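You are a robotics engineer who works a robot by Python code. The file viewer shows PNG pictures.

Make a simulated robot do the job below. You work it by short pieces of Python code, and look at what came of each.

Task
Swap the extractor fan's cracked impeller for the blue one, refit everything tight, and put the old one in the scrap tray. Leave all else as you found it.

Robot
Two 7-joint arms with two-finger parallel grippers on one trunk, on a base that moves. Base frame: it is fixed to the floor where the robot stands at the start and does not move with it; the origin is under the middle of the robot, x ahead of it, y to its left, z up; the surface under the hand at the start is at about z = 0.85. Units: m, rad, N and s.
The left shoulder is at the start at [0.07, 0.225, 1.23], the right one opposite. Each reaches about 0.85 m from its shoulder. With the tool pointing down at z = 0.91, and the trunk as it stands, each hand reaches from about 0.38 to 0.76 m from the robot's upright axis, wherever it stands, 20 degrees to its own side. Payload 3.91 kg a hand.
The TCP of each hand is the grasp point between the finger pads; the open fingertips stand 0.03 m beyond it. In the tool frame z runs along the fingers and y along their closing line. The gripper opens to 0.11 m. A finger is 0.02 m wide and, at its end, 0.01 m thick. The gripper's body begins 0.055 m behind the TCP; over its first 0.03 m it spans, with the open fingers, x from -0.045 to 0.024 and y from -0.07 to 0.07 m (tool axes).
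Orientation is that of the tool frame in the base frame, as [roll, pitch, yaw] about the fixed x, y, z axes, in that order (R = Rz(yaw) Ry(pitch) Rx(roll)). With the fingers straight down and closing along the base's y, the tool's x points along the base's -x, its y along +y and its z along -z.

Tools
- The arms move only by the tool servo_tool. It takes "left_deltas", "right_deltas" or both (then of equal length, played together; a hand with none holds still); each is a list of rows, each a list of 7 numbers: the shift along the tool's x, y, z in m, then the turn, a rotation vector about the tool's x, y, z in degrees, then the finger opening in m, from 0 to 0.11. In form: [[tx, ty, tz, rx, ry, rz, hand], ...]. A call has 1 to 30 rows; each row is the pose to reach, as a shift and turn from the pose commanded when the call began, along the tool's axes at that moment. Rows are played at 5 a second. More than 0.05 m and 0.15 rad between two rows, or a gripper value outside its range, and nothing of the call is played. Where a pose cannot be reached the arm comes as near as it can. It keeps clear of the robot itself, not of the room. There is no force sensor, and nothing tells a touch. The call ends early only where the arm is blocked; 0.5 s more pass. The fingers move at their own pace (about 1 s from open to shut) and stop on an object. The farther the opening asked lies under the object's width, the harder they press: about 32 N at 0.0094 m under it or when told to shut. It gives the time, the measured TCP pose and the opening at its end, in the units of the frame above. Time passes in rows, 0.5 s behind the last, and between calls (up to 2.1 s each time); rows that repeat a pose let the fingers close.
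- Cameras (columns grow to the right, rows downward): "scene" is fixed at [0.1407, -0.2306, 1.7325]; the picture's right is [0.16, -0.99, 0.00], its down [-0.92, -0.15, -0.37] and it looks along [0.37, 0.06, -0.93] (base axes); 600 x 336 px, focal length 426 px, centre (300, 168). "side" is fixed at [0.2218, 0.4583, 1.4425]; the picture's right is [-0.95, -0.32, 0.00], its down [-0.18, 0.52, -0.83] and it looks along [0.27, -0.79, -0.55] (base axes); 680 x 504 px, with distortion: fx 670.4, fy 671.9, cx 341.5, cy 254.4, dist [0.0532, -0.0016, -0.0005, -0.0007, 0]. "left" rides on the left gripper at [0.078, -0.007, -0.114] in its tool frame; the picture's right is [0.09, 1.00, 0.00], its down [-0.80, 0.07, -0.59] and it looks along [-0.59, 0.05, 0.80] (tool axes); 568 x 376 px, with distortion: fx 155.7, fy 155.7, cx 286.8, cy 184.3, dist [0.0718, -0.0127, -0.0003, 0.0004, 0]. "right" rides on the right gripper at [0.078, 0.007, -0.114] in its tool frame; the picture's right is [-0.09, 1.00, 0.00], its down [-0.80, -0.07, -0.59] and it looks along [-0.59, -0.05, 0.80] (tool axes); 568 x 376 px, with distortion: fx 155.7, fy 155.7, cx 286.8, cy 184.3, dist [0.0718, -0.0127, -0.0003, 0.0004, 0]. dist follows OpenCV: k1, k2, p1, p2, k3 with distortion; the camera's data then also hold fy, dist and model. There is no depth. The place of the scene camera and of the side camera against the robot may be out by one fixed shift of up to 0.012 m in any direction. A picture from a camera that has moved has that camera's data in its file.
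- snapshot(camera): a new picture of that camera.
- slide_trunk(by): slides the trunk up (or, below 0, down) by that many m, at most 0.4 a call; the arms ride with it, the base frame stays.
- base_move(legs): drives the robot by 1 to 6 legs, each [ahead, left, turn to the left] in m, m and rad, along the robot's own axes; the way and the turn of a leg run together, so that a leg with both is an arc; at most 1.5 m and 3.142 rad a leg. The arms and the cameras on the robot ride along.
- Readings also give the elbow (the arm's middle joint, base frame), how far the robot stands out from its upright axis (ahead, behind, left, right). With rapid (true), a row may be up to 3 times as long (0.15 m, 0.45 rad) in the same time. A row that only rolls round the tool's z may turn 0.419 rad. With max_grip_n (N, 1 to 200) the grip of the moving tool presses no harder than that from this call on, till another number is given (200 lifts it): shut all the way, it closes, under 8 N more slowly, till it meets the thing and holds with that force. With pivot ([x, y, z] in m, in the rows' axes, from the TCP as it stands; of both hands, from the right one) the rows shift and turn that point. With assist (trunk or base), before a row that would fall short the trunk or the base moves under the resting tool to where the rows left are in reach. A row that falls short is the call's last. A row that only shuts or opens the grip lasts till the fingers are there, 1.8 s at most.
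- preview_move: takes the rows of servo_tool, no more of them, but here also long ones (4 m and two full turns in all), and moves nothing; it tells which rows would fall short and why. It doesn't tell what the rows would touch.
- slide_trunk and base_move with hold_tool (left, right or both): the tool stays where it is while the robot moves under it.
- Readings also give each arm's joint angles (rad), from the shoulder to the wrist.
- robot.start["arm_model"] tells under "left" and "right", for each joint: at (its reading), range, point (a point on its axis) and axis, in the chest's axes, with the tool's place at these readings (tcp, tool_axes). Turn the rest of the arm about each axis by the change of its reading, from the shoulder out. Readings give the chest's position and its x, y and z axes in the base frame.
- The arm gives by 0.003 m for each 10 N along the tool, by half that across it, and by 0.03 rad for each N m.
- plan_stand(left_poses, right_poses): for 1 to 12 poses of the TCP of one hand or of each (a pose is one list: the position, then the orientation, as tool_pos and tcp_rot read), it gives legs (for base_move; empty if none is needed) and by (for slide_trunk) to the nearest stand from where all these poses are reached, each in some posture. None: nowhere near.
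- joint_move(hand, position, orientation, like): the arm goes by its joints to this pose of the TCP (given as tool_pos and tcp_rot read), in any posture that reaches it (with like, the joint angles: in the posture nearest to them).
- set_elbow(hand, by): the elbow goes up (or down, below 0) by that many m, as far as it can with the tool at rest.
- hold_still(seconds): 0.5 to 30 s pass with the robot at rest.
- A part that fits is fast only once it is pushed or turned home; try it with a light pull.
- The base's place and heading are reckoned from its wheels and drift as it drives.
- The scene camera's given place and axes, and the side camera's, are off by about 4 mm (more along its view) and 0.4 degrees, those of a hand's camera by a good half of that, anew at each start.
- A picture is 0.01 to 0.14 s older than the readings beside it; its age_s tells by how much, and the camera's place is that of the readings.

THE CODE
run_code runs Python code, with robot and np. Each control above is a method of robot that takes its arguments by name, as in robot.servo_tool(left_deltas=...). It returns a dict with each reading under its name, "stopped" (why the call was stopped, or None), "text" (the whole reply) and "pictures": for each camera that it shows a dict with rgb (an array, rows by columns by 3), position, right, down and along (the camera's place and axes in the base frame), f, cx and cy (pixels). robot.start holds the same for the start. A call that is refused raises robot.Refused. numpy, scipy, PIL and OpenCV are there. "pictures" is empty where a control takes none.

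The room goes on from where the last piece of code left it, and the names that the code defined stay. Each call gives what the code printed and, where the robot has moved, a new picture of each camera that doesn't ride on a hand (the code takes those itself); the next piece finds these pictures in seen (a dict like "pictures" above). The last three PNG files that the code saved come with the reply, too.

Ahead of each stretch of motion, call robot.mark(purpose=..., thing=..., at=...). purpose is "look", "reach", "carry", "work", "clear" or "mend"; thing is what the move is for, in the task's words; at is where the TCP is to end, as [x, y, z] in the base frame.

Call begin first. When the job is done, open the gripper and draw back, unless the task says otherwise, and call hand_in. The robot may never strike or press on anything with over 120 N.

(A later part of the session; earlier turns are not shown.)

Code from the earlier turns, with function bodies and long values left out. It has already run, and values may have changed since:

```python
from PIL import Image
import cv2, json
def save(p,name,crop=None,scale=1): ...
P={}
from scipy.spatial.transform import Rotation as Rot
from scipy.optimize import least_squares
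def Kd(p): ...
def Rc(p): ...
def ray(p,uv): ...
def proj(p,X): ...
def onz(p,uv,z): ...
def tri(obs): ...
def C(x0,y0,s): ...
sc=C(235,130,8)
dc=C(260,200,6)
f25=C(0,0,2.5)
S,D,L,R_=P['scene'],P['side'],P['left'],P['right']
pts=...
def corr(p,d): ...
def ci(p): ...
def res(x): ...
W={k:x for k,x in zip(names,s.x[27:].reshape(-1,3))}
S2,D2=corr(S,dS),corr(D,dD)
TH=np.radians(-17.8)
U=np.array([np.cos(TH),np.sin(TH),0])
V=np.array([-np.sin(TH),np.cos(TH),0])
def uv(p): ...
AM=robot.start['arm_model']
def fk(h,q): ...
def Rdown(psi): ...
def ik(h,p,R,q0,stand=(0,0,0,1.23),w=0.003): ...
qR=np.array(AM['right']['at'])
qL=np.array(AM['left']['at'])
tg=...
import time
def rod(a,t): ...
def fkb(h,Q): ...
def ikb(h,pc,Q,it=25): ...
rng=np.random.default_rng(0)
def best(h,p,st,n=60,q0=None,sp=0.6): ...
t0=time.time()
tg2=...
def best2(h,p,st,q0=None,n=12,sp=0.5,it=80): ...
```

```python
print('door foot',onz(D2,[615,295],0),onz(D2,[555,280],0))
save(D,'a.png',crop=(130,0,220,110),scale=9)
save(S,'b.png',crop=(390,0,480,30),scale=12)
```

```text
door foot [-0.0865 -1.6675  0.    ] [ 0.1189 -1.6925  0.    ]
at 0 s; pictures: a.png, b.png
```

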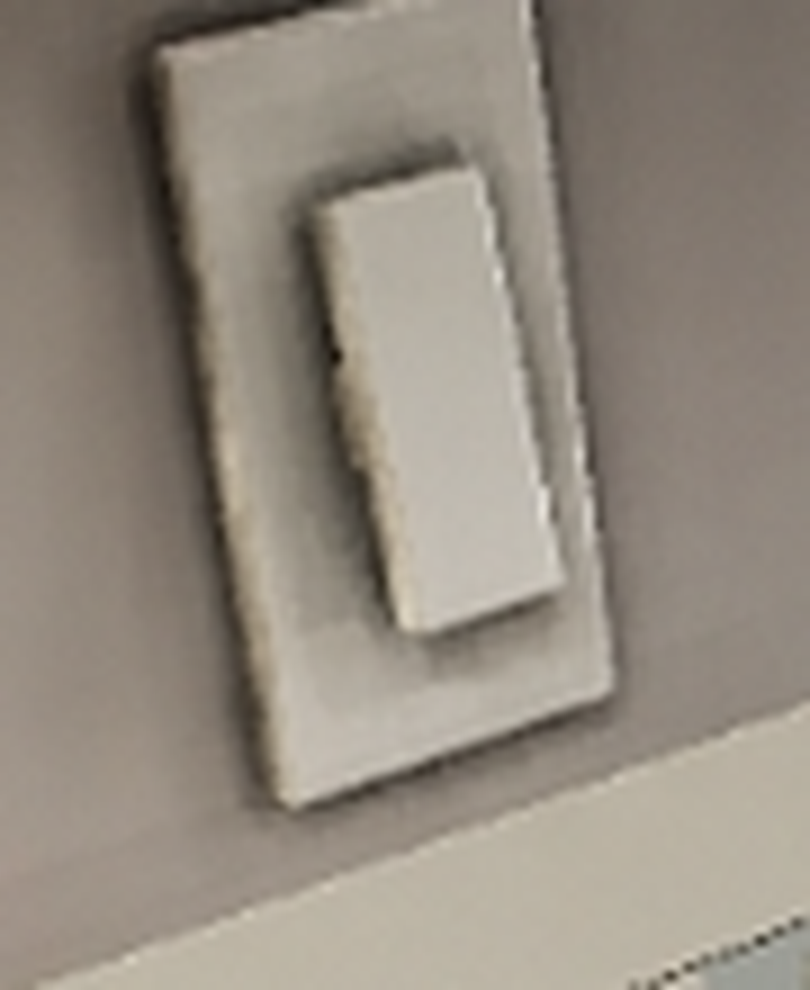

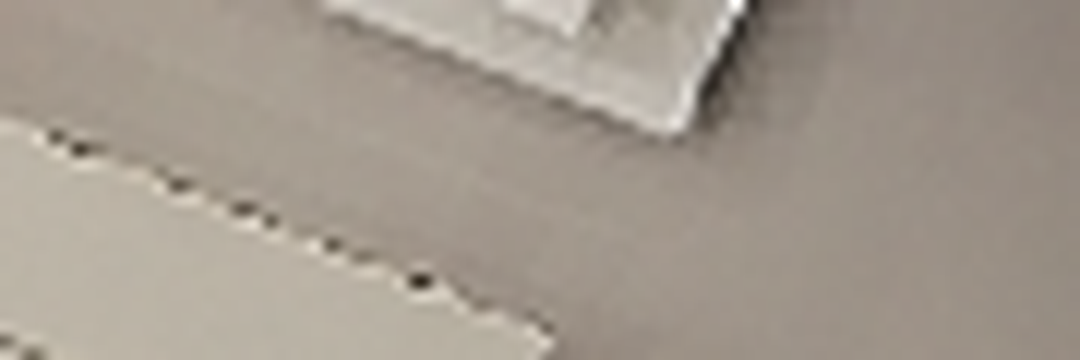

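```python
print(uv(tri([(S2,[446.7,11.25]),(D2,[198,76.4])])[0]))
robot.mark(purpose='reach',thing='screwdriver',at=[0.664,-0.517,1.03])
r=robot.base_move(legs=[[-0.020,-0.148,0.115]])
print(r['text'])
def snap(*cs):
    o={}
    for c in cs:
        r=robot.snapshot(camera=c); p=r['pictures'][c]; p['name']=c
        p['tool']={h:(np.array(r[h+'_tool_pos']),np.array(r[h+'_tcp_rot'])) for h in('left','right') if h+'_tool_pos' in r}
        o[c]=p
    return o
P1=snap('scene','side','left','right')
for c in P1: print(c,P1[c]['position'],P1[c]['tool'])
save(P1['left'],'a.png',crop=(60,0,460,240),scale=3.5)
save(P1['right'],'b.png',crop=(160,0,560,240),scale=3.5)
```

```text
[ 0.8344 -0.1713  1.1025]
time_s: 2.1
left_tool_pos: [0.2958, -0.1408, 1.1177]
left_tcp_rot: [3.139, -0.003, -3.031]
left_opening: 0.1098
left_joint angles: [2.826, 0.098, -2.115, 2.155, -0.487, 0.84, -2.52]
left_elbow: [0.1352, 0.1058, 1.5139]
right_tool_pos: [0.3786, -0.4783, 1.0454]
right_tcp_rot: [3.141, -0.001, -3.03]
right_opening: 0.11
right_joint angles: [-0.002, 2.086, 0.031, 2.231, -1.257, 0.415, 2.307]
right_elbow: [0.1329, -0.6264, 1.3774]
trunk travel left (down, up): [-0.725, 0.215]
robot x, y, heading: [-0.0122, -0.149, 0.11]
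stands out: [0.403, 0.265, 0.312, 0.57]
chest position: [-0.0077, -0.1534, 1.2302]
chest axes: [[0.9938, 0.111, -0.0025], [-0.111, 0.9938, 0.0023], [0.0028, -0.002, 1.0]]
scene [ 0.1407 -0.2306  1.7325] {}
side [0.2218 0.4583 1.4425] {}
left [ 0.2189 -0.1553  1.232 ] {}
right [ 0.3006 -0.481   1.1605] {}
at 2 s; pictures: scene, side, a.png, b.png
```

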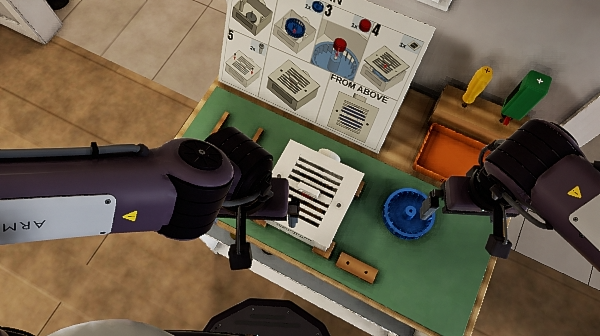

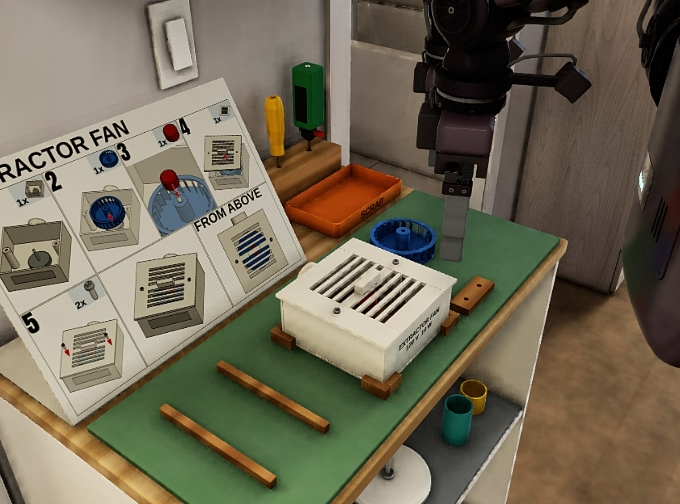

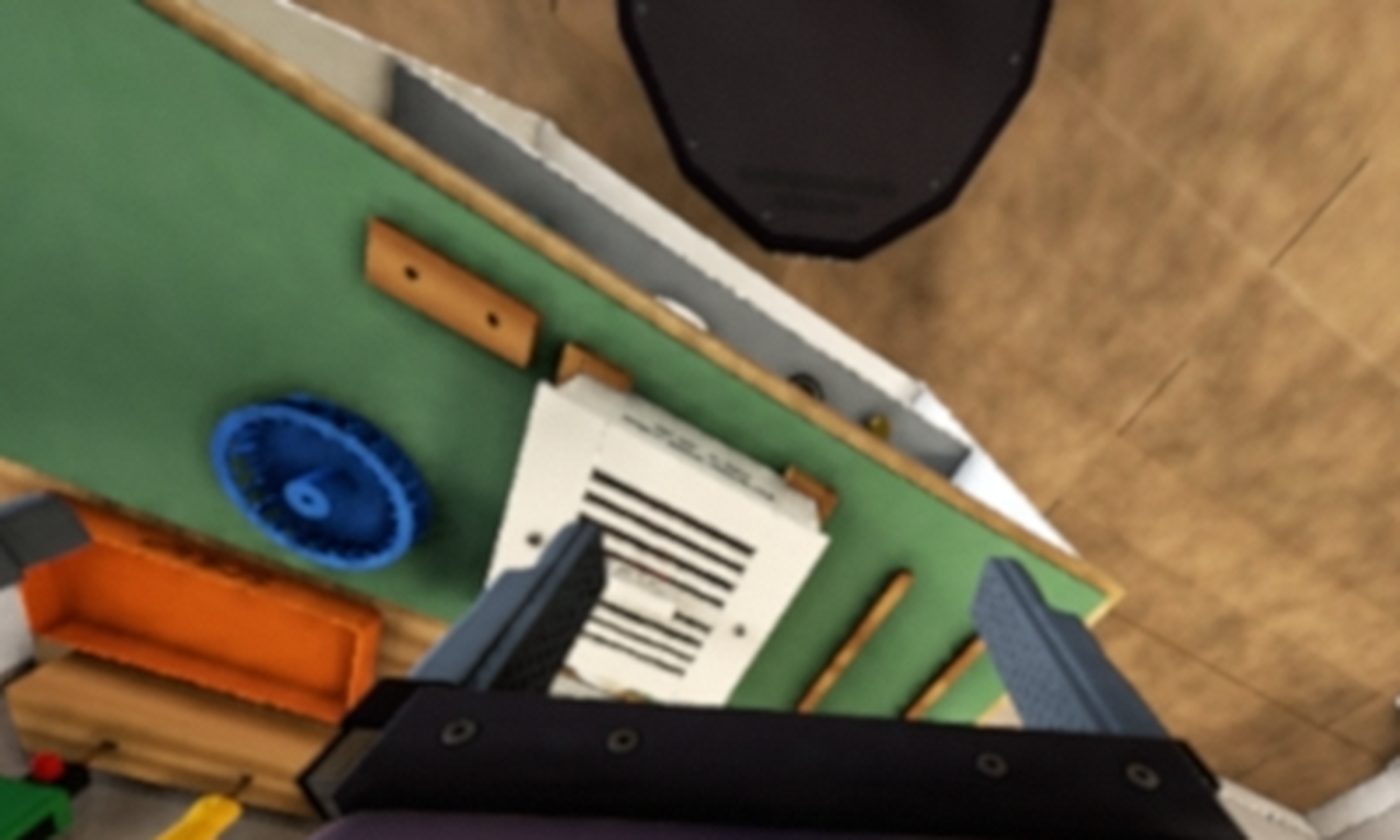

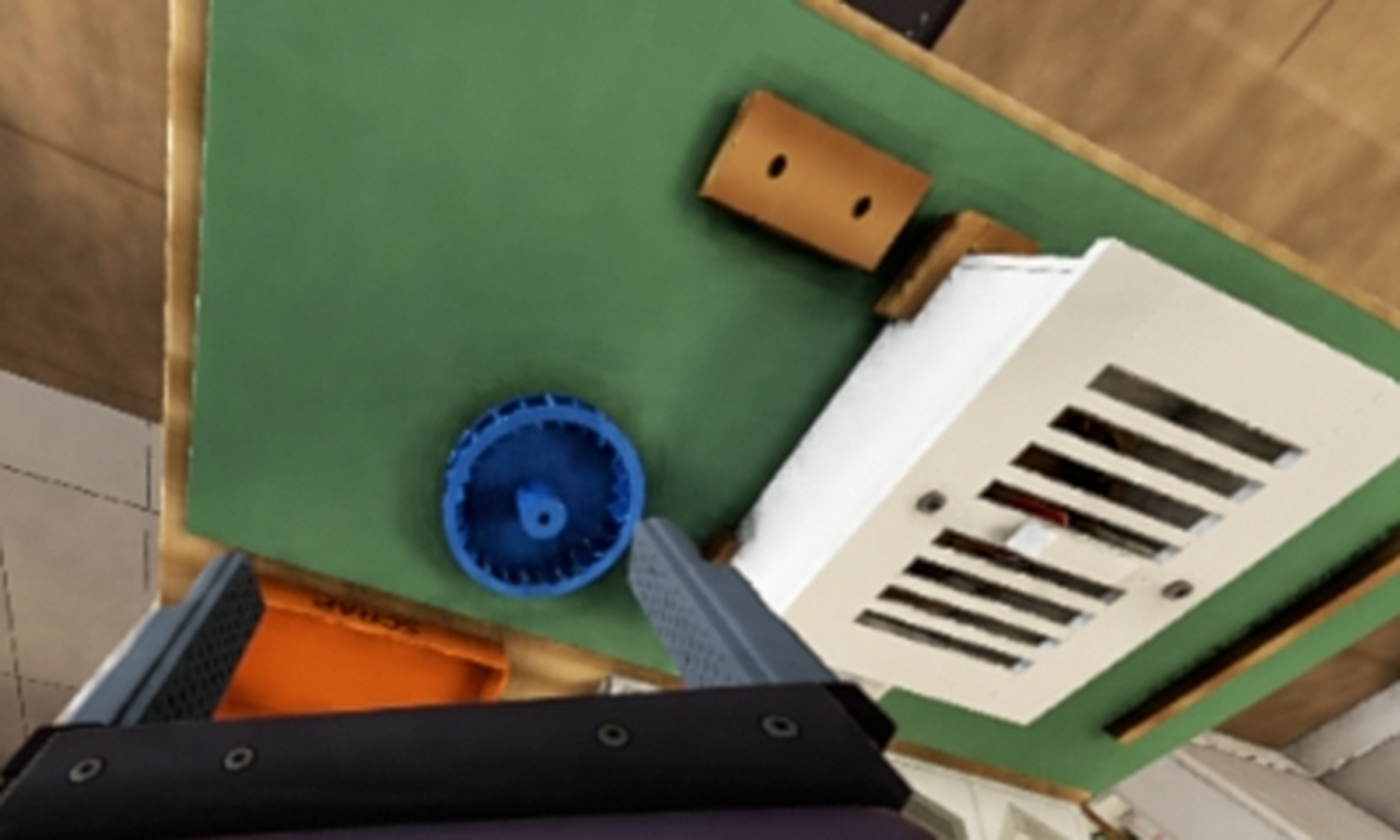

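```python
rs=robot.snapshot(camera='side');print(rs.keys(),rs['text'])
last=r
def avg(c,n=6):
    ps=[robot.snapshot(camera=c)['pictures'][c] for i in range(n)]
    p=dict(ps[0]);p['f32']=np.mean([x['rgb'].astype(np.float32) for x in ps],0);p['rgb']=p['f32'].round().astype(np.uint8);p['name']=c
    p['sd']=float(np.std([x['rgb'].astype(np.float32) for x in ps],0).mean())
    return p
P1={c:avg(c) for c in('scene','side','left','right')}
print({c:P1[c]['sd'] for c in P1})
def tiles(items,name,half=14,scale=14,cols=4,marks=None):
    ims=[]
    for p,c in items:
        c=np.array(c,float);n=2*half*scale
        # edge convention: pixel i covers [i,i+1)
        M=np.array([[1/scale,0,c[0]-half-0.5+0.5/scale],[0,1/scale,c[1]-half-0.5+0.5/scale]])
        im=cv2.warpAffine(p['rgb'],M,(n,n),flags=cv2.INTER_CUBIC|cv2.WARP_INVERSE_MAP)
        m=n//2
        for a,b in(((m,0),(m,14)),((m,n-14),(m,n)),((0,m),(14,m)),((n-14,m),(n,m))):cv2.line(im,a,b,(255,0,255),1)
        cv2.circle(im,(m,m),1,(255,0,255),-1);cv2.rectangle(im,(0,0),(n-1,n-1),(0,0,0),1)
        ims.append(im)
    while len(ims)%cols:ims.append(np.zeros_like(ims[0]))
    Image.fromarray(np.vstack([np.hstack(ims[i:i+cols]) for i in range(0,len(ims),cols)])).save(name)
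cl=C(60,0,3.5);cr=C(160,0,3.5)
tiles([(P1['side'],dc(461,662)),(P['scene'],sc(352,370)),(P1['left'],cl(740,631)),(P1['right'],cr(1177,590)),
       (P1['side'],[395.5,262]),(P1['scene'],sc(828,602)),(P1['left'],cl(534,540)),(P1['right'],cr(931,502))],'a.png',half=10,scale=18)
save(P1['side'],'b.png',crop=(260,150,510,410),scale=5)
```

```text
dict_keys(['stopped', 'text', 'taken', 'pictures']) taken
{'scene': 0.6576859951019287, 'side': 0.6583428978919983, 'left': 3.1673996448516846, 'right': 4.57712984085083}
at 2 s; pictures: a.png, b.png
```

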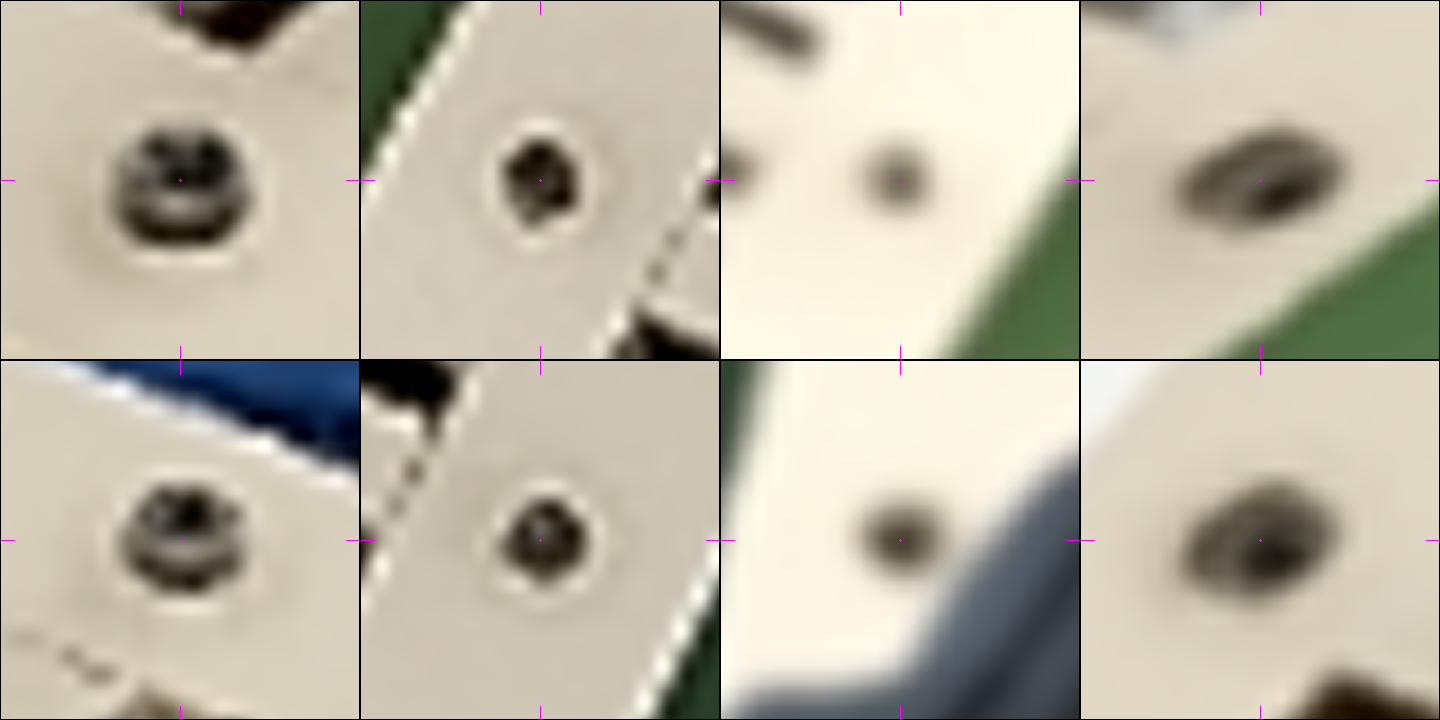

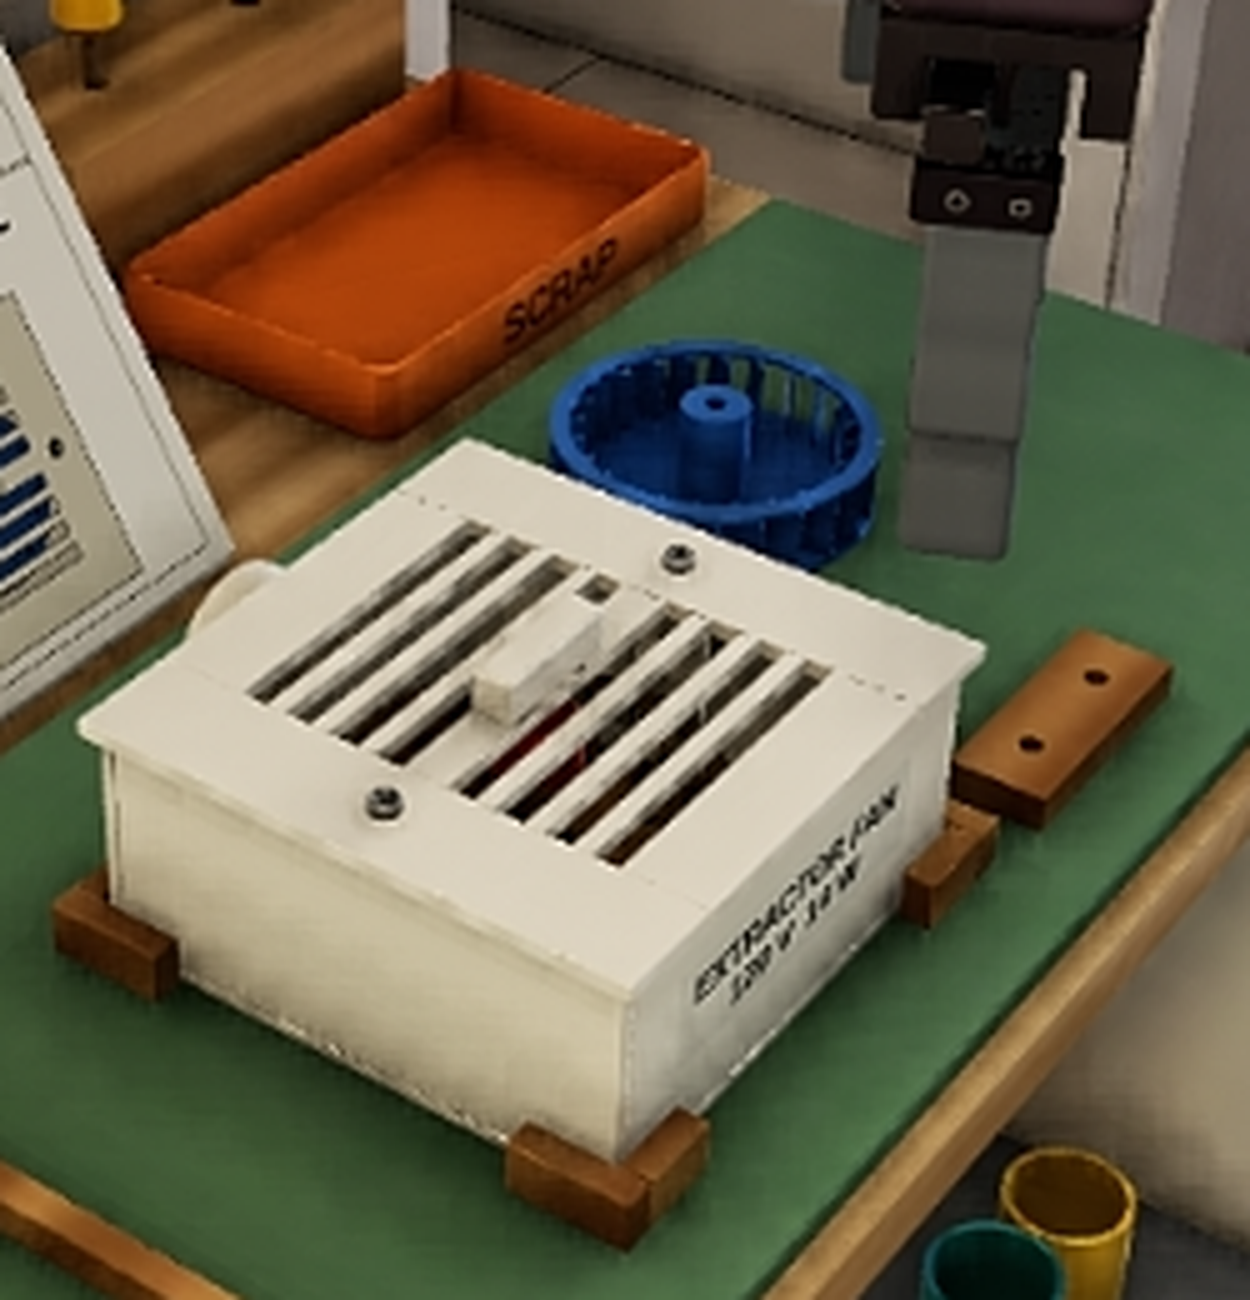

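```python
for c in P:P[c]['name']=c;P[c]['stand']=0
def gray(p): 
    return (p['f32'] if 'f32' in p else p['rgb'].astype(np.float32)).mean(2)
def blob(p,c,rad=4,sign=1,ch=None,sat=0.6):
    g=gray(p) if ch is None else (p.get('f32',p['rgb'].astype(np.float32)))[:,:,ch]
    g=cv2.resize(g,None,fx=4,fy=4,interpolation=cv2.INTER_CUBIC)*sign
    c=np.array(c,float)
    for k in range(4):
        x0,y0=(c*4-rad*4-8).astype(int);n=int(rad*8+16)
        yy,xx=np.mgrid[y0:y0+n,x0:x0+n];sub=g[y0:y0+n,x0:x0+n]
        d=np.hypot((xx+.5)/4-c[0],(yy+.5)/4-c[1])
        bg=np.median(sub[(d>rad-.5)&(d<rad+.7)]);lo=sub[d<rad].min()
        w=np.clip(((bg-sub)/(bg-lo)-0.2)/(sat-0.2),0,1)*(d<rad)
        c=np.array([((xx+.5)*w).sum(),((yy+.5)*w).sum()])/w.sum()/4
    return c
CAL={'scene':np.zeros(6),'side':np.zeros(6),'left':np.zeros(6),'right':np.zeros(6),'odo':np.zeros(3)}
def cc(p,cal=None,e=None):
    cal=cal or CAL; d=cal[p['name']]; R=Rc(p); q=dict(p)
    pos=np.array(p['position'])+R.T@d[:3]; R=Rot.from_rotvec(d[3:]).as_matrix()@R
    if e is not None: pos=pos+e[:3]; R=Rot.from_rotvec(e[3:]).as_matrix()@R
    if p.get('stand',1)==0 and p['name'] in('left','right'):
        Ro=Rot.from_euler('z',cal['odo'][2]).as_matrix();pos=Ro@pos+np.r_[cal['odo'][:2],0];R=R@Ro.T
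    q['position']=pos;q['right'],q['down'],q['along']=R;return q
OBS={}
def add(n,p,uv_,sg=0.3): OBS.setdefault(n,[]).append((p,np.array(uv_,float),sg))
def fproj(q,X):
    Xc=(X-q['position'])@np.array([q['right'],q['down'],q['along']]).T
    x,y=Xc[...,0]/Xc[...,2],Xc[...,1]/Xc[...,2];k1,k2,p1,p2,k3=q.get('dist',np.zeros(5));r2=x*x+y*y;k=1+k1*r2+k2*r2*r2
    return np.stack([q['f']*(x*k+2*p1*x*y+p2*(r2+2*x*x))+q['cx'],q.get('fy',q['f'])*(y*k+p1*(r2+2*y*y)+2*p2*x*y)+q['cy']],-1)
def BA(verbose=True):
    global CAL,W
    names=[k for k in OBS if len(OBS[k])>1]; pics={}
    for k in names:
        for p,_,_ in OBS[k]: pics[id(p)]=p
    hp=[i for i in pics if pics[i]['name'] in('left','right')]
    X0=np.array([tri([(cc(p),u) for p,u,_ in OBS[k]])[0] for k in names]);cn=['scene','side','left','right']
    def un(x):
        cal={c:x[6*i:6*i+6] for i,c in enumerate(cn)};cal['odo']=x[24:27]
        return cal,x[27:27+6*len(hp)].reshape(-1,6),x[27+6*len(hp):].reshape(-1,3)
    def f(x,show=False):
        cal,E,X=un(x);Ed=dict(zip(hp,E));qs={i:cc(p,cal,Ed.get(i)) for i,p in pics.items()};r=[]
        for j,k in enumerate(names):
            e=[(fproj(qs[id(p)],X[j])-u)/sg for p,u,sg in OBS[k]];r+=e
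            if show:print(k,X[j],' '.join('%s(%.1f,%.1f)'%(o[0]['name'][:2],*(a*o[2])) for a,o in zip(e,OBS[k])))
        for c in cn:
            a,b=(0.007,0.006) if c in('scene','side') else (0.0017,0.004)
            r+=[cal[c][:3]/a,cal[c][3:]/b]
        r+=[cal['odo']/[.003,.003,.005],(E/np.r_[[.0004]*3,[.0012]*3]).ravel()]
        return np.concatenate(r)
    s=least_squares(f,np.r_[np.concatenate([CAL[c] for c in cn]),CAL['odo'],np.zeros(6*len(hp)),X0.ravel()],loss='soft_l1',x_scale=0.001)
    CAL,E,X=un(s.x);W.update(dict(zip(names,X)))
    if verbose:f(s.x,True);print(CAL,'cost',s.cost)
S1,D1,L1,R1=[P1[c] for c in('scene','side','left','right')]
d5=C(260,150,5)
for n,l in dict(
 scrL=[(D1,dc(461,662),5),(S,sc(352,370),3.5),(L1,cl(740,631),3.5),(R1,cr(1177,590),6),(R_,f25(1065,423),5)],
 scrR=[(D1,[395.5,262],4.3),(S1,sc(828,602),3.5),(L1,cl(534,540),3.2),(R1,cr(931,502),6),(L,f25(390,376),4)],
 h1=[(S1,sc(902,1063),3.5),(D1,d5(1031,744),4),(L,f25(339,217),3.5),(R_,f25(799,195),4),(L1,cl(492,319),3.5),(R1,cr(862,207),5)],
 h2=[(S1,sc(1048,1139),3.5),(D1,d5(1096,677),4),(L,f25(272,189),3.5),(R_,f25(735,177),4),(L1,cl(411,273),3.5),(R1,cr(777,166),5)],
 bluehub=[(D1,d5(716,403),3.2),(L,f25(245,367),2.5),(R_,C(220,110,12)(481,637),3.2),(L1,cl(306,499),2.6),(R1,cr(543,517),3.5),(S1,[410.5,214],2.7)]).items():
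    for p,u,rad in l: add(n,p,blob(p,u,rad),0.25)
for n in('lidBL','lidBR','lidFL','lidFR','ytop','yhole','gtop','ghole','rail1b','rail2b'):
    for p,u in pts[n]: add(n,p,u,0.6)
add('lidFR',L1,cl(541,381),.6);add('lidFL',L1,cl(830,538),.6);add('lidFR',R1,cr(1103,238),.7);add('lidBL',R1,cr(1026,724),.7)
add('ghole',L1,cl(107,746),.6);add('yhole',L1,cl(245,778),.6)
BA()
tiles([(p,u) for n in('scrL','scrR','h1','bluehub') for p,u,_ in (OBS[n]+OBS[n])[:6]],'a.png',half=8,scale=14,cols=6)
```

```text
scrL [ 0.4301 -0.1492  0.9339] si(0.0,-0.0) sc(-0.1,-0.0) le(-0.0,-0.0) ri(-0.1,-0.1) ri(0.1,0.1)
scrR [ 0.3896 -0.2752  0.9338] si(-0.0,0.1) sc(-0.1,-0.0) le(-0.0,-0.0) ri(-0.0,-0.1) le(-0.1,0.1)
h1 [ 0.2933 -0.3118  0.8688] sc(-0.0,-0.0) si(-0.0,-0.0) le(0.1,-0.1) ri(0.0,-0.1) le(-0.0,0.0) ri(-0.0,0.1)
h2 [ 0.2811 -0.35    0.8686] sc(0.0,-0.1) si(0.1,-0.0) le(0.0,-0.1) ri(0.0,0.0) le(0.1,-0.0) ri(-0.0,0.0)
bluehub [ 0.4153 -0.4248  0.8912] si(-0.1,0.1) le(-0.0,0.1) ri(-0.1,0.0) le(-0.1,0.0) ri(0.1,-0.1) sc(0.1,-0.0)
lidBL [ 0.5153 -0.1577  0.9318] sc(-0.2,0.3) si(-0.2,-0.2) ri(-0.1,-0.2)
lidBR [ 0.4638 -0.3176  0.9332] sc(-0.3,0.4) si(-0.1,-0.6) le(0.5,-2.1) ri(-0.3,0.5)
lidFL [ 0.355  -0.1066  0.9308] sc(-0.2,0.0) si(0.1,0.1) ri(0.0,0.0) le(-0.5,0.2)
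lidFR [ 0.3037 -0.2668  0.9299] sc(2.1,0.2) si(0.2,0.3) le(0.4,-0.6) ri(-0.4,0.3) le(-0.2,0.7) ri(0.9,0.1)
ytop [ 0.6683 -0.5165  1.045 ] sc(0.1,0.3) si(-0.1,0.3) le(-0.1,0.4)
yhole [ 0.6659 -0.5191  0.9183] sc(0.2,0.1) si(0.1,-0.1) le(0.0,0.1) le(0.4,0.0)
gtop [ 0.6385 -0.5988  1.0754] sc(0.0,-0.0) si(0.0,0.0)
ghole [ 0.6396 -0.5986  0.9199] sc(0.1,-0.1) si(0.2,-0.0) le(0.0,0.3) le(0.3,-0.2)
rail1b [0.5873 0.0034 0.8679] sc(0.0,-0.0) si(0.0,0.0)
rail2b [ 0.56   -0.0817  0.8677] sc(-0.0,0.3) si(-0.1,-0.1)
{'scene': array([ 0.0037,  0.0017, -0.0014,  0.0005, -0.0056,  0.0021]), 'side': array([ 0.0032, -0.0012, -0.0041,  0.0003, -0.0032, -0.0004]), 'left': array([-0.0004, -0.0002,  0.    ,  0.0005,  0.0002,  0.0006]), 'right': array([ 0.0006,  0.0002,  0.0003, -0.0004,  0.0018,  0.0001]), 'odo': array([0.0003, 0.0009, 0.0008])} cost 15.705662043881732
at 2 s; pictures: a.png
```

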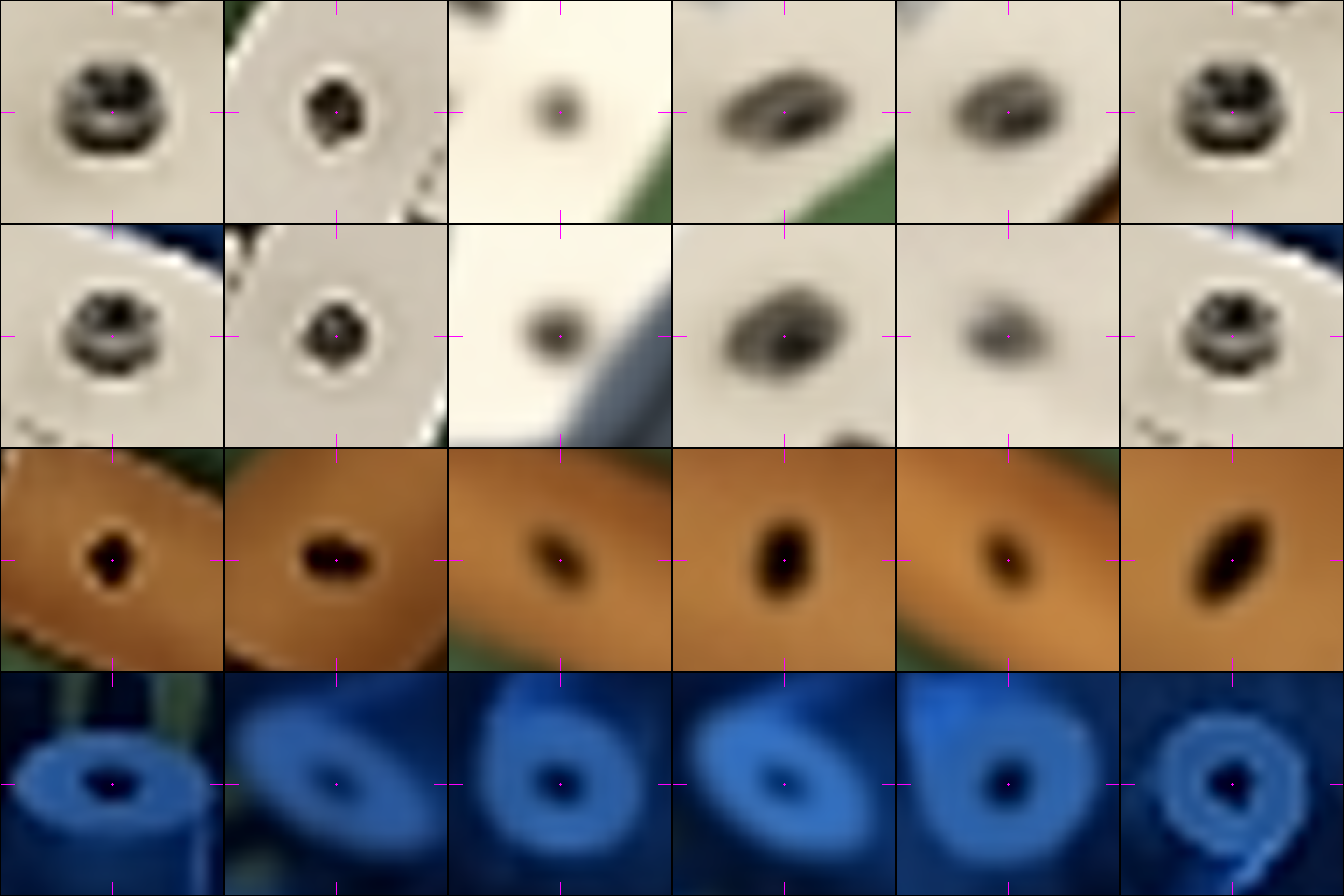

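```python
CMD={};GR={'left':0.11,'right':0.11};LOG=[]
def meas(r,h): return np.array(r[h+'_tool_pos']),Rot.from_euler('xyz',r[h+'_tcp_rot']).as_matrix()
def sync(r,hs=('left','right')):
    for h in hs: CMD[h]=meas(r,h)
def psi_of(R): return np.degrees(np.arctan2(-R[1,0],-R[0,0]))
def show(r,hs=('left','right')):
    if r.get('stopped'):print('STOPPED',r['stopped'])
    for h in hs:
        p,R=meas(r,h);print(h,p,'psi %.1f'%psi_of(R),'z',R[:,2],'open',r[h+'_opening'],'q',np.round(r[h+'_joint angles'],2))
    print('t',r['time_s'],'chest',r.get('chest position'))
def path(h,wps,v=0.04,w=0.12,n=None,start=None,smooth=True):
    # wps: (pos,R or None,opening or None); eased, corners rounded
    p0,R0=start or CMD[h];Ps=[p0];Rs=[R0];G=[GR[h]]
    for p,R,g in wps:
        Ps.append(Ps[-1] if p is None else np.array(p,float));Rs.append(Rs[-1] if R is None else R);G.append(G[-1] if g is None else g)
    rv=[Rot.from_matrix(Rs[i].T@Rs[i+1]).as_rotvec() for i in range(len(wps))]
    d=[max(np.linalg.norm(Ps[i+1]-Ps[i])/v,np.linalg.norm(rv[i])/w,1e-3) for i in range(len(wps))];T=np.r_[0,np.cumsum(d)]
    if n is None:n=max(2,int(np.ceil(T[-1]+(1.5 if smooth else 0))))
    sp=np.ones(n)
    if smooth and n>3: sp[0]=0.55;sp[-1]=0.35;sp[-2]=0.75
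    ts=np.cumsum(sp)/sp.sum()*T[-1];out=[]
    for t in ts:
        i=min(np.searchsorted(T,t,side='left')-1,len(wps)-1);i=max(i,0);a=min(1,(t-T[i])/d[i])
        out.append((Ps[i]+a*(Ps[i+1]-Ps[i]),Rs[i]@Rot.from_rotvec(a*rv[i]).as_matrix(),G[i]+a*(G[i+1]-G[i])))
    return out
def rows(h,poses,start=None):
    p0,R0=start or CMD[h]
    return [[*map(float,R0.T@(p-p0)),*map(float,np.degrees(Rot.from_matrix(R0.T@R).as_rotvec())),float(np.clip(g,0,0.11))] for p,R,g in poses]
def pad(a,n): return a+[a[-1]]*(n-len(a))
def args(left,right):
    n=max(len(left or[]),len(right or[]));a={}
    if left:a['left_deltas']=rows('left',pad(left,n))
    if right:a['right_deltas']=rows('right',pad(right,n))
    return a
def prev(left=None,right=None):
    r=robot.preview_move(**args(left,right));print(r['text']);return r
def go(left=None,right=None,free=True,quiet=False,**kw):
    global last
    r=robot.servo_tool(**args(left,right),**kw);last=r;LOG.append(r)
    for h,ps in(('left',left),('right',right)):
        if ps:
            CMD[h]=ps[-1][:2];GR[h]=ps[-1][2];p,R=meas(r,h)
            if not quiet:print(h,'err mm',((p-CMD[h][0])*1000).round(1),'rot mrad',(Rot.from_matrix(R@CMD[h][1].T).as_rotvec()*1000).round(1))
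            if free or r.get('stopped'):sync(r,[h])
    if not quiet or r.get('stopped'):show(r,[h for h,ps in(('left',left),('right',right)) if ps])
    if r.get('stopped'):print(r['text'])
    return r
r=robot.slide_trunk(by=0.19);last=r;show(r);sync(r)
ytop=W['ytop']
pr=path('right',[([ytop[0],ytop[1],1.13],Rdown(TH),0.05)])
print(len(pr));x=prev(right=pr);print(x.keys())
x=prev(right=path('right',[([ytop[0],ytop[1],1.13],Rdown(TH),0.05),([ytop[0],ytop[1],1.025],None,None)]))
P2={c:avg(c,3) for c in('left','right')}
save(P2['right'],'a.png',crop=(160,0,560,240),scale=3.5)
```

```text
left [ 0.297  -0.1399  1.307 ] psi 6.3 z [-0.0032  0.0013 -1.    ] open 0.1098 q [ 2.83  0.1  -2.11  2.15 -0.49  0.84 -2.52]
right [ 0.3784 -0.478   1.2349] psi 6.4 z [-0.0011  0.0005 -1.    ] open 0.11 q [-0.    2.08  0.03  2.23 -1.26  0.42  2.31]
t 5.0 chest [-0.0069, -0.1537, 1.4206]
10
right hand would fall short: row 9, 10 (row 9: joint 1, 2 at its end (1 is at the shoulder); short by 0.026 m and 0.035 rad; another posture of the arm reaches the last pose; with assist the robot looks for a place from which the rows are in reach)
dict_keys(['stopped', 'text', 'right hand would fall short', 'pictures'])
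right hand would fall short: row 8, 9, 10, 11, 12 (row 8: joint 1, 2 at its end (1 is at the shoulder); short by 0.021 m and 0.035 rad; another posture of the arm reaches the last pose; with assist the robot looks for a place from which the rows are in reach)
at 5 s; pictures: scene, side, a.png
```

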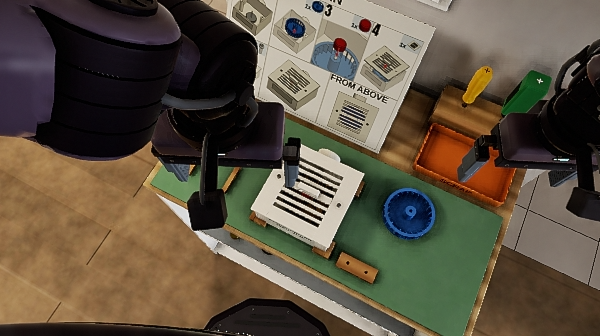

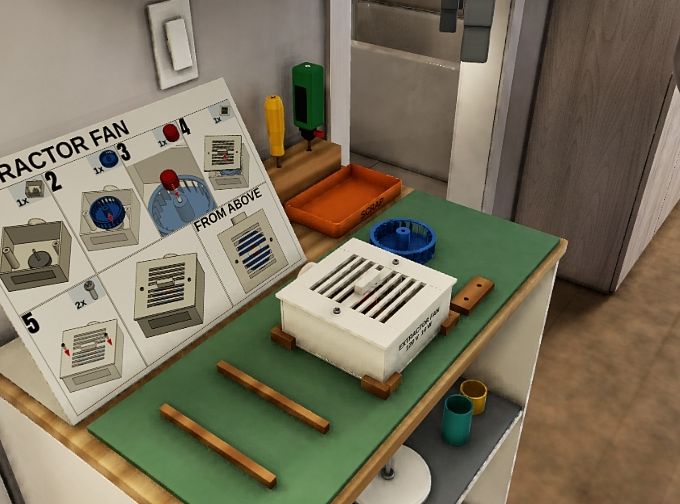

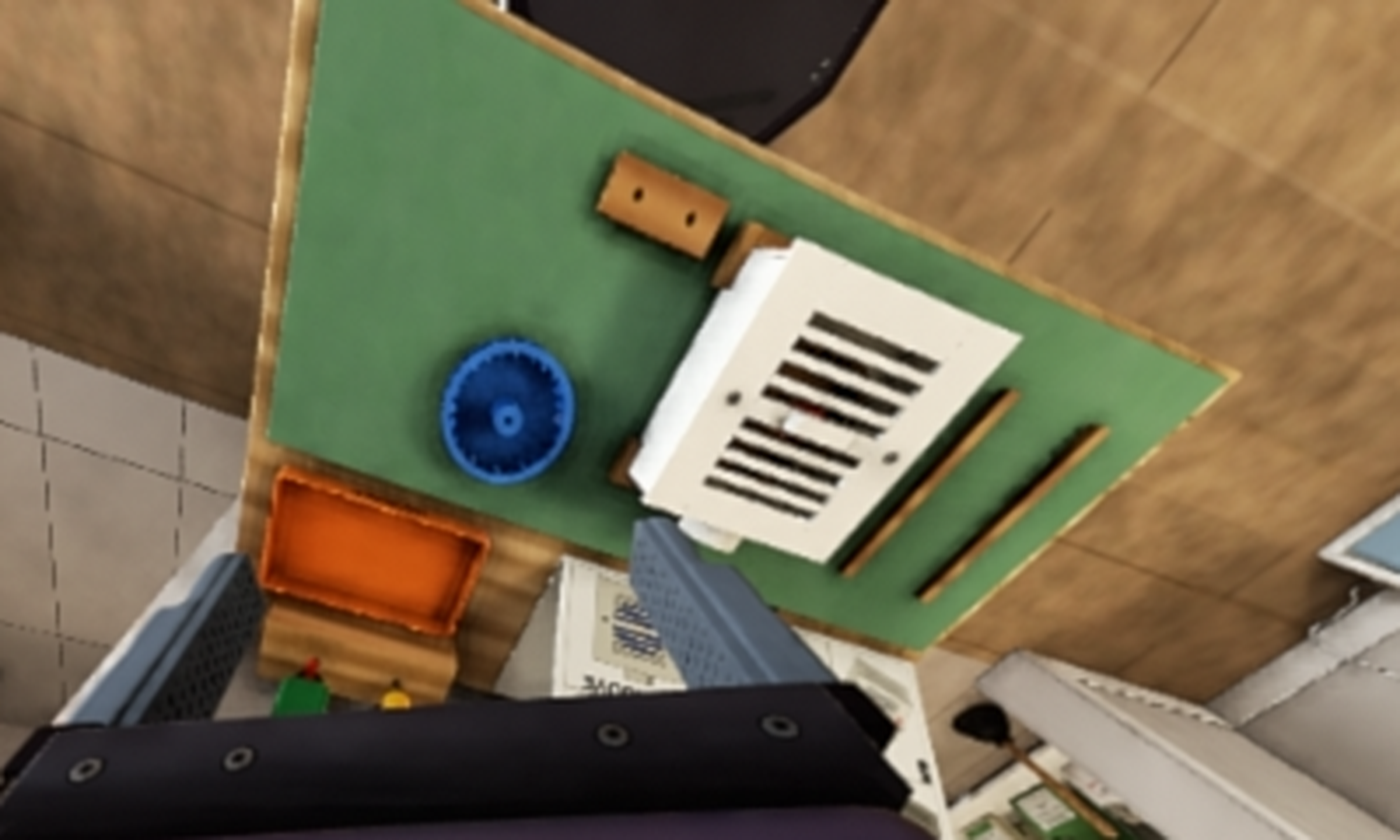

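```python
def chest(r): return np.array(r['chest position']),np.array(r['chest axes']).T
def ikfull(h,p,R,Q,r=None,it=40,dz=0):
    o,Rb=chest(r or last);pc=Rb.T@(np.array(p)-o-[0,0,dz]);Rt=Rb.T@R;rg=np.array(AM[h]['range']).copy();rg[6]=[-9,9];Q=np.array(Q,float).reshape(-1,7)
    for k in range(it):
        p_,R_c,Ps,As=fkb(h,Q)
        e=np.c_[pc-p_,0.2*Rot.from_matrix(Rt@R_c.transpose(0,2,1)).as_rotvec()]
        J=np.concatenate([np.cross(As,p_[:,None]-Ps),0.2*As],2).transpose(0,2,1)
        dq=np.einsum('nji,nj->ni',J,np.linalg.solve(J@J.transpose(0,2,1)+2e-5*np.eye(6),e[...,None])[...,0])
        Q=np.clip(Q+dq*np.minimum(1,0.4/(np.abs(dq).max(1,keepdims=True)+1e-9)),rg[:,0],rg[:,1])
    return Q,np.linalg.norm(e,axis=1),Ps[:,3]@Rb.T+o+[0,0,dz]
def family(h,p,R,n=300,dz=0):
    rg=np.array(AM[h]['range']);Q,e,El=ikfull(h,p,R,rng.uniform(rg[:,0],rg[:,1],(n,7)),it=60,dz=dz)
    Q[:,6]=(Q[:,6]+np.pi)%(2*np.pi)-np.pi
    ok=e<3e-4;Q=Q[ok];El=El[ok];mg=np.minimum(Q-rg[:,0],rg[:,1]-Q)[:,:6].min(1);keep=[]
    for i in np.argsort(-mg):
        if all(np.abs(Q[i,:6]-Q[j,:6]).max()>0.45 for j in keep):keep.append(i)
    for i in sorted(keep,key=lambda i:Q[i,0]):print('   ',Q[i].round(2),'m %.2f'%mg[i],'elbow',El[i].round(2))
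for n,p in dict(y=[.668,-.5165,1.025],yup=[.668,-.5165,1.11],pre=[.55,-.48,1.17],sL=[.43,-.149,1.09],sR=[.39,-.275,1.09],h2=[.281,-.35,1.03]).items():
    print(n);family('right',p,Rdown(TH))
```

```text
y
    [ 0.84  0.27  0.23  0.67  0.05 -1.55  0.01] m 0.46 elbow [ 0.32 -0.43  1.24]
    [ 0.89  0.35  0.22  0.57 -0.51 -1.5   0.52] m 0.51 elbow [ 0.32 -0.45  1.26]
    [ 0.92  0.23  0.22  0.56  0.54 -1.49 -0.42] m 0.52 elbow [ 0.33 -0.41  1.26]
    [ 1.22  0.43 -0.2   0.03 -0.87 -1.12  0.9 ] m 0.00 elbow [ 0.36 -0.46  1.35]
    [ 1.24  0.25  0.44  0.03  0.87 -1.12 -0.77] m 0.00 elbow [ 0.37 -0.42  1.35]
yup
    [ 0.86  0.28  0.21  0.88  0.1  -1.77 -0.02] m 0.23 elbow [ 0.32 -0.43  1.25]
    [ 0.91  0.3   0.36  0.78 -0.61 -1.76  0.57] m 0.25 elbow [ 0.33 -0.44  1.26]
    [ 0.92  0.28  0.08  0.79  0.6  -1.76 -0.44] m 0.25 elbow [ 0.33 -0.42  1.26]
    [ 1.07  0.4   0.28  0.49 -1.09 -1.64  1.02] m 0.37 elbow [ 0.35 -0.46  1.31]
    [ 1.1   0.24  0.05  0.49  1.09 -1.64 -0.91] m 0.37 elbow [ 0.36 -0.41  1.31]
    [ 1.3   0.48 -0.17  0.15 -1.24 -1.27  1.23] m 0.11 elbow [ 0.36 -0.47  1.37]
    [ 1.4   0.24  0.45  0.03  1.23 -1.14 -1.1 ] m 0.00 elbow [ 0.38 -0.42  1.39]
    [ 1.57  0.37 -2.46  0.3  -1.21  0.83  2.09] m 0.11 elbow [ 0.38 -0.43  1.4 ]
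    [ 1.6   0.33  2.45  0.38  1.17  0.82 -2.02] m 0.12 elbow [ 0.37 -0.44  1.41]
pre
    [-0.91  2.33  0.53  1.52 -1.07  0.47  2.59] m 0.23 elbow [ 0.29 -0.56  1.54]
    [ 1.72 -0.31  1.74  1.41  1.47  0.16 -2.25] m 0.00 elbow [ 0.36 -0.26  1.46]
    [ 2.07 -0.18  2.26  1.53  0.99  0.51 -2.48] m 0.22 elbow [ 0.35 -0.3   1.55]
    [ 2.08  0.92 -2.31  1.47 -1.28  0.33  2.48] m 0.19 elbow [ 0.29 -0.58  1.5 ]
sL
    [ 1.46  0.38 -1.65  1.68 -1.46 -0.12 -2.99] m 0.00 elbow [ 0.38 -0.43  1.39]
    [ 1.84  0.26 -2.12  1.76 -1.06  0.17 -2.82] m 0.41 elbow [ 0.38 -0.4   1.49]
    [ 2.16 -0.01 -2.54  1.83 -0.52  0.37 -2.55] m 0.03 elbow [ 0.34 -0.32  1.57]
sR
    [-1.11  2.53  0.77  2.12 -0.94  0.07 -2.91] m 0.04 elbow [ 0.33 -0.5   1.52]
    [ 1.49  0.82 -1.72  2.06 -1.42 -0.14 -3.06] m 0.05 elbow [ 0.32 -0.55  1.4 ]
    [ 1.89  0.71 -2.19  2.1  -1.1   0.01 -2.97] m 0.36 elbow [ 0.33 -0.52  1.48]
h2
    [-1.09  2.4   0.37  2.38 -0.69 -0.29 -3.  ] m 0.06 elbow [ 0.31 -0.54  1.51]
    [-0.62 -0.02  0.03  2.4  -0.02 -1.78  0.41] m 0.11 elbow [-0.07 -0.38  1.17]
    [-0.59  0.24 -0.16  2.39  0.49 -1.79  0.21] m 0.12 elbow [-0.05 -0.45  1.17]
    [-0.58 -0.26  0.2   2.39 -0.48 -1.79  0.59] m 0.12 elbow [-0.07 -0.31  1.17]
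    [-0.45  0.53 -0.41  2.36  1.03 -1.86  0.02] m 0.15 elbow [ 0.   -0.52  1.18]
    [ 0.81  1.19 -1.32  2.33 -1.41 -0.51  3.06] m 0.05 elbow [ 0.21 -0.63  1.33]
    [ 1.24  1.19 -1.79  2.35 -1.26 -0.45  3.1 ] m 0.17 elbow [ 0.24 -0.62  1.37]
    [ 1.68  1.08 -2.29  2.36 -1.07 -0.39 -3.13] m 0.15 elbow [ 0.27 -0.61  1.42]
    [ 2.83  2.45  2.54  2.34  1.33 -1.92 -0.06] m 0.02 elbow [ 0.05 -0.56  1.19]
at 5 s; pictures: none, as the robot has not moved
```

```python
def fam1(h,p,R,q0,dz=0,n=150,sp=0.35):
    rg=np.array(AM[h]['range']);Q,e,El=ikfull(h,p,R,np.array(q0)+rng.normal(0,sp,(n,7)),it=50,dz=dz)
    ok=(e<3e-4)&(np.abs(Q[:,2]-q0[2])<1.0)
    if not ok.any():return 'none (%.3f)'%e.min()
    Q=Q[ok];mg=np.minimum(Q-rg[:,0],rg[:,1]-Q)[:,:6].min(1);i=mg.argmax();return '%s m %.2f el %s'%(Q[i].round(2),mg[i],El[ok][i].round(2))
qU=[1.8,0.4,-2.2,1.0,-1.2,0.5,2.3]
for dz in(0,-0.04,-0.08,-0.12,-0.16):
    print('dz',dz)
    for n,p in dict(y=[.668,-.5165,1.025],yup=[.668,-.5165,1.11],g=[.6385,-.5988,1.05],sL=[.43,-.149,1.09],sR=[.39,-.275,1.09],h1=[.293,-.312,1.03],h2=[.281,-.35,1.03]).items():
        print('  ',n,fam1('right',p,Rdown(TH),qU,dz))
```

```text
dz 0
   y none (0.017)
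   yup [ 1.57  0.37 -2.46  0.31 -1.21  0.83  2.09] m 0.11 el [ 0.38 -0.43  1.4 ]
   g [ 1.43  0.49 -2.49  0.25 -1.03  0.88  2.08] m 0.07 el [ 0.36 -0.47  1.37]
   sL [ 1.85  0.26 -2.14  1.76 -1.04  0.18  3.47] m 0.43 el [ 0.37 -0.4   1.49]
   sR [ 1.89  0.71 -2.19  2.1  -1.1   0.01  3.31] m 0.37 el [ 0.33 -0.52  1.48]
   h1 [ 1.38  0.99 -1.92  2.3  -1.25 -0.41  3.25] m 0.22 el [ 0.29 -0.59  1.38]
   h2 [ 1.15  1.19 -1.69  2.34 -1.3  -0.47  3.09] m 0.17 el [ 0.23 -0.62  1.37]
dz -0.04
   y [ 1.48  0.35 -2.52  0.28 -1.06  0.88  2.21] m 0.05 el [ 0.38 -0.43  1.34]
   yup [ 1.65  0.38 -2.47  0.33 -1.3   0.84  2.04] m 0.10 el [ 0.38 -0.43  1.39]
   g [ 1.52  0.51 -2.42  0.28 -1.18  0.81  1.95] m 0.14 el [ 0.36 -0.47  1.35]
   sL [ 1.98  0.26 -2.15  1.81 -1.03  0.28  3.51] m 0.41 el [ 0.36 -0.4   1.49]
   sR [ 2.04  0.71 -2.21  2.16 -1.11  0.12  3.35] m 0.35 el [ 0.32 -0.53  1.48]
   h1 [ 1.49  1.01 -1.88  2.39 -1.34 -0.3   3.34] m 0.13 el [ 0.29 -0.59  1.36]
   h2 [ 1.31  1.21 -1.7   2.44 -1.39 -0.35  3.19] m 0.08 el [ 0.23 -0.63  1.35]
dz -0.08
   y [ 1.56  0.37 -2.46  0.3  -1.2   0.83  2.1 ] m 0.11 el [ 0.38 -0.43  1.32]
   yup [ 1.74  0.37 -2.55  0.37 -1.34  0.91  2.03] m 0.01 el [ 0.38 -0.43  1.37]
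   g [ 1.6   0.52 -2.41  0.3  -1.29  0.79  1.88] m 0.16 el [ 0.36 -0.48  1.33]
   sL [ 2.09  0.27 -2.14  1.84 -1.04  0.37  3.53] m 0.42 el [ 0.35 -0.4   1.48]
   sR [ 2.17  0.71 -2.21  2.19 -1.14  0.23  3.38] m 0.32 el [ 0.31 -0.53  1.46]
   h1 [ 1.6   1.03 -1.82  2.46 -1.41 -0.17  3.42] m 0.05 el [ 0.28 -0.59  1.34]
   h2 none (0.003)
dz -0.12
   y [ 1.64  0.38 -2.46  0.33 -1.29  0.83  2.04] m 0.10 el [ 0.38 -0.43  1.3 ]
   yup none (0.050)
   g [ 1.69  0.52 -2.47  0.33 -1.36  0.83  1.84] m 0.09 el [ 0.36 -0.48  1.32]
   sL [ 2.22  0.26 -2.16  1.87 -1.01  0.49  3.55] m 0.41 el [ 0.33 -0.4   1.47]
   sR [ 2.31  0.71 -2.22  2.21 -1.15  0.36  3.39] m 0.30 el [ 0.29 -0.53  1.45]
   h1 none (0.004)
   h2 none (0.029)
dz -0.16
   y [ 1.72  0.37 -2.54  0.36 -1.34  0.9   2.02] m 0.03 el [ 0.38 -0.43  1.29]
   yup none (0.119)
   g none (0.017)
   sL [ 2.37  0.24 -2.2   1.87 -0.96  0.62  3.57] m 0.36 el [ 0.3  -0.4   1.46]
   sR [ 2.46  0.69 -2.24  2.21 -1.15  0.49  3.39] m 0.30 el [ 0.27 -0.53  1.44]
   h1 none (0.019)
   h2 none (0.046)
at 5 s; pictures: none, as the robot has not moved
```

```python
def sim(h,qa,qb,n=11):
    o,Rb=chest(last);Q=np.linspace(qa,qb,n);p,R,Ps,_=fkb(h,Q)
    for i in range(n):
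        pw=Rb@p[i]+o;print('  tcp(uvz)',uv(pw).round(3),'z',(Rb@R[i][:,2]).round(2),'elbow',(Rb@Ps[i,3]+o).round(2),'wrist u %.3f'%((Rb@Ps[i,5]+o)@U))
pre=np.array([0.615,-0.51,1.14])
print(fam1('right',pre,Rdown(TH),qU))
Q,e,El=ikfull('right',pre,Rdown(TH),[1.8,0.7,-2.3,1.0,-1.25,0.5,2.3]);qpre=Q[0];print(qpre,e)
sim('right',last['right_joint angles'],qpre)
```

```text
[ 1.87  0.72 -2.31  1.02 -1.21  0.47  2.29] m 0.25 el [ 0.33 -0.53  1.48]
[ 1.8621  0.7272 -2.2919  1.0178 -1.226   0.4548  2.2844] [0.]
  tcp(uvz) [ 0.504 -0.339  1.237] z [-0.  0. -1.] elbow [ 0.13 -0.62  1.57] wrist u 0.504
  tcp(uvz) [ 0.525 -0.359  1.223] z [ 0.03  0.15 -0.99] elbow [ 0.12 -0.65  1.53] wrist u 0.529
  tcp(uvz) [ 0.541 -0.367  1.196] z [ 0.04  0.29 -0.96] elbow [ 0.11 -0.66  1.49] wrist u 0.550
  tcp(uvz) [ 0.553 -0.359  1.163] z [ 0.04  0.4  -0.91] elbow [ 0.12 -0.67  1.45] wrist u 0.569
  tcp(uvz) [ 0.562 -0.339  1.128] z [ 0.01  0.49 -0.87] elbow [ 0.14 -0.66  1.41] wrist u 0.588
  tcp(uvz) [ 0.572 -0.312  1.097] z [-0.03  0.53 -0.85] elbow [ 0.18 -0.65  1.39] wrist u 0.608
  tcp(uvz) [ 0.584 -0.286  1.073] z [-0.08  0.53 -0.85] elbow [ 0.21 -0.64  1.38] wrist u 0.630
  tcp(uvz) [ 0.604 -0.267  1.06 ] z [-0.12  0.47 -0.87] elbow [ 0.25 -0.61  1.38] wrist u 0.653
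  tcp(uvz) [ 0.635 -0.263  1.061] z [-0.13  0.36 -0.92] elbow [ 0.29 -0.59  1.4 ] wrist u 0.680
  tcp(uvz) [ 0.682 -0.273  1.085] z [-0.09  0.2  -0.98] elbow [ 0.32 -0.56  1.43] wrist u 0.711
  tcp(uvz) [ 0.741 -0.298  1.14 ] z [ 0.  0. -1.] elbow [ 0.33 -0.53  1.48] wrist u 0.741
at 5 s; pictures: none, as the robot has not moved
```

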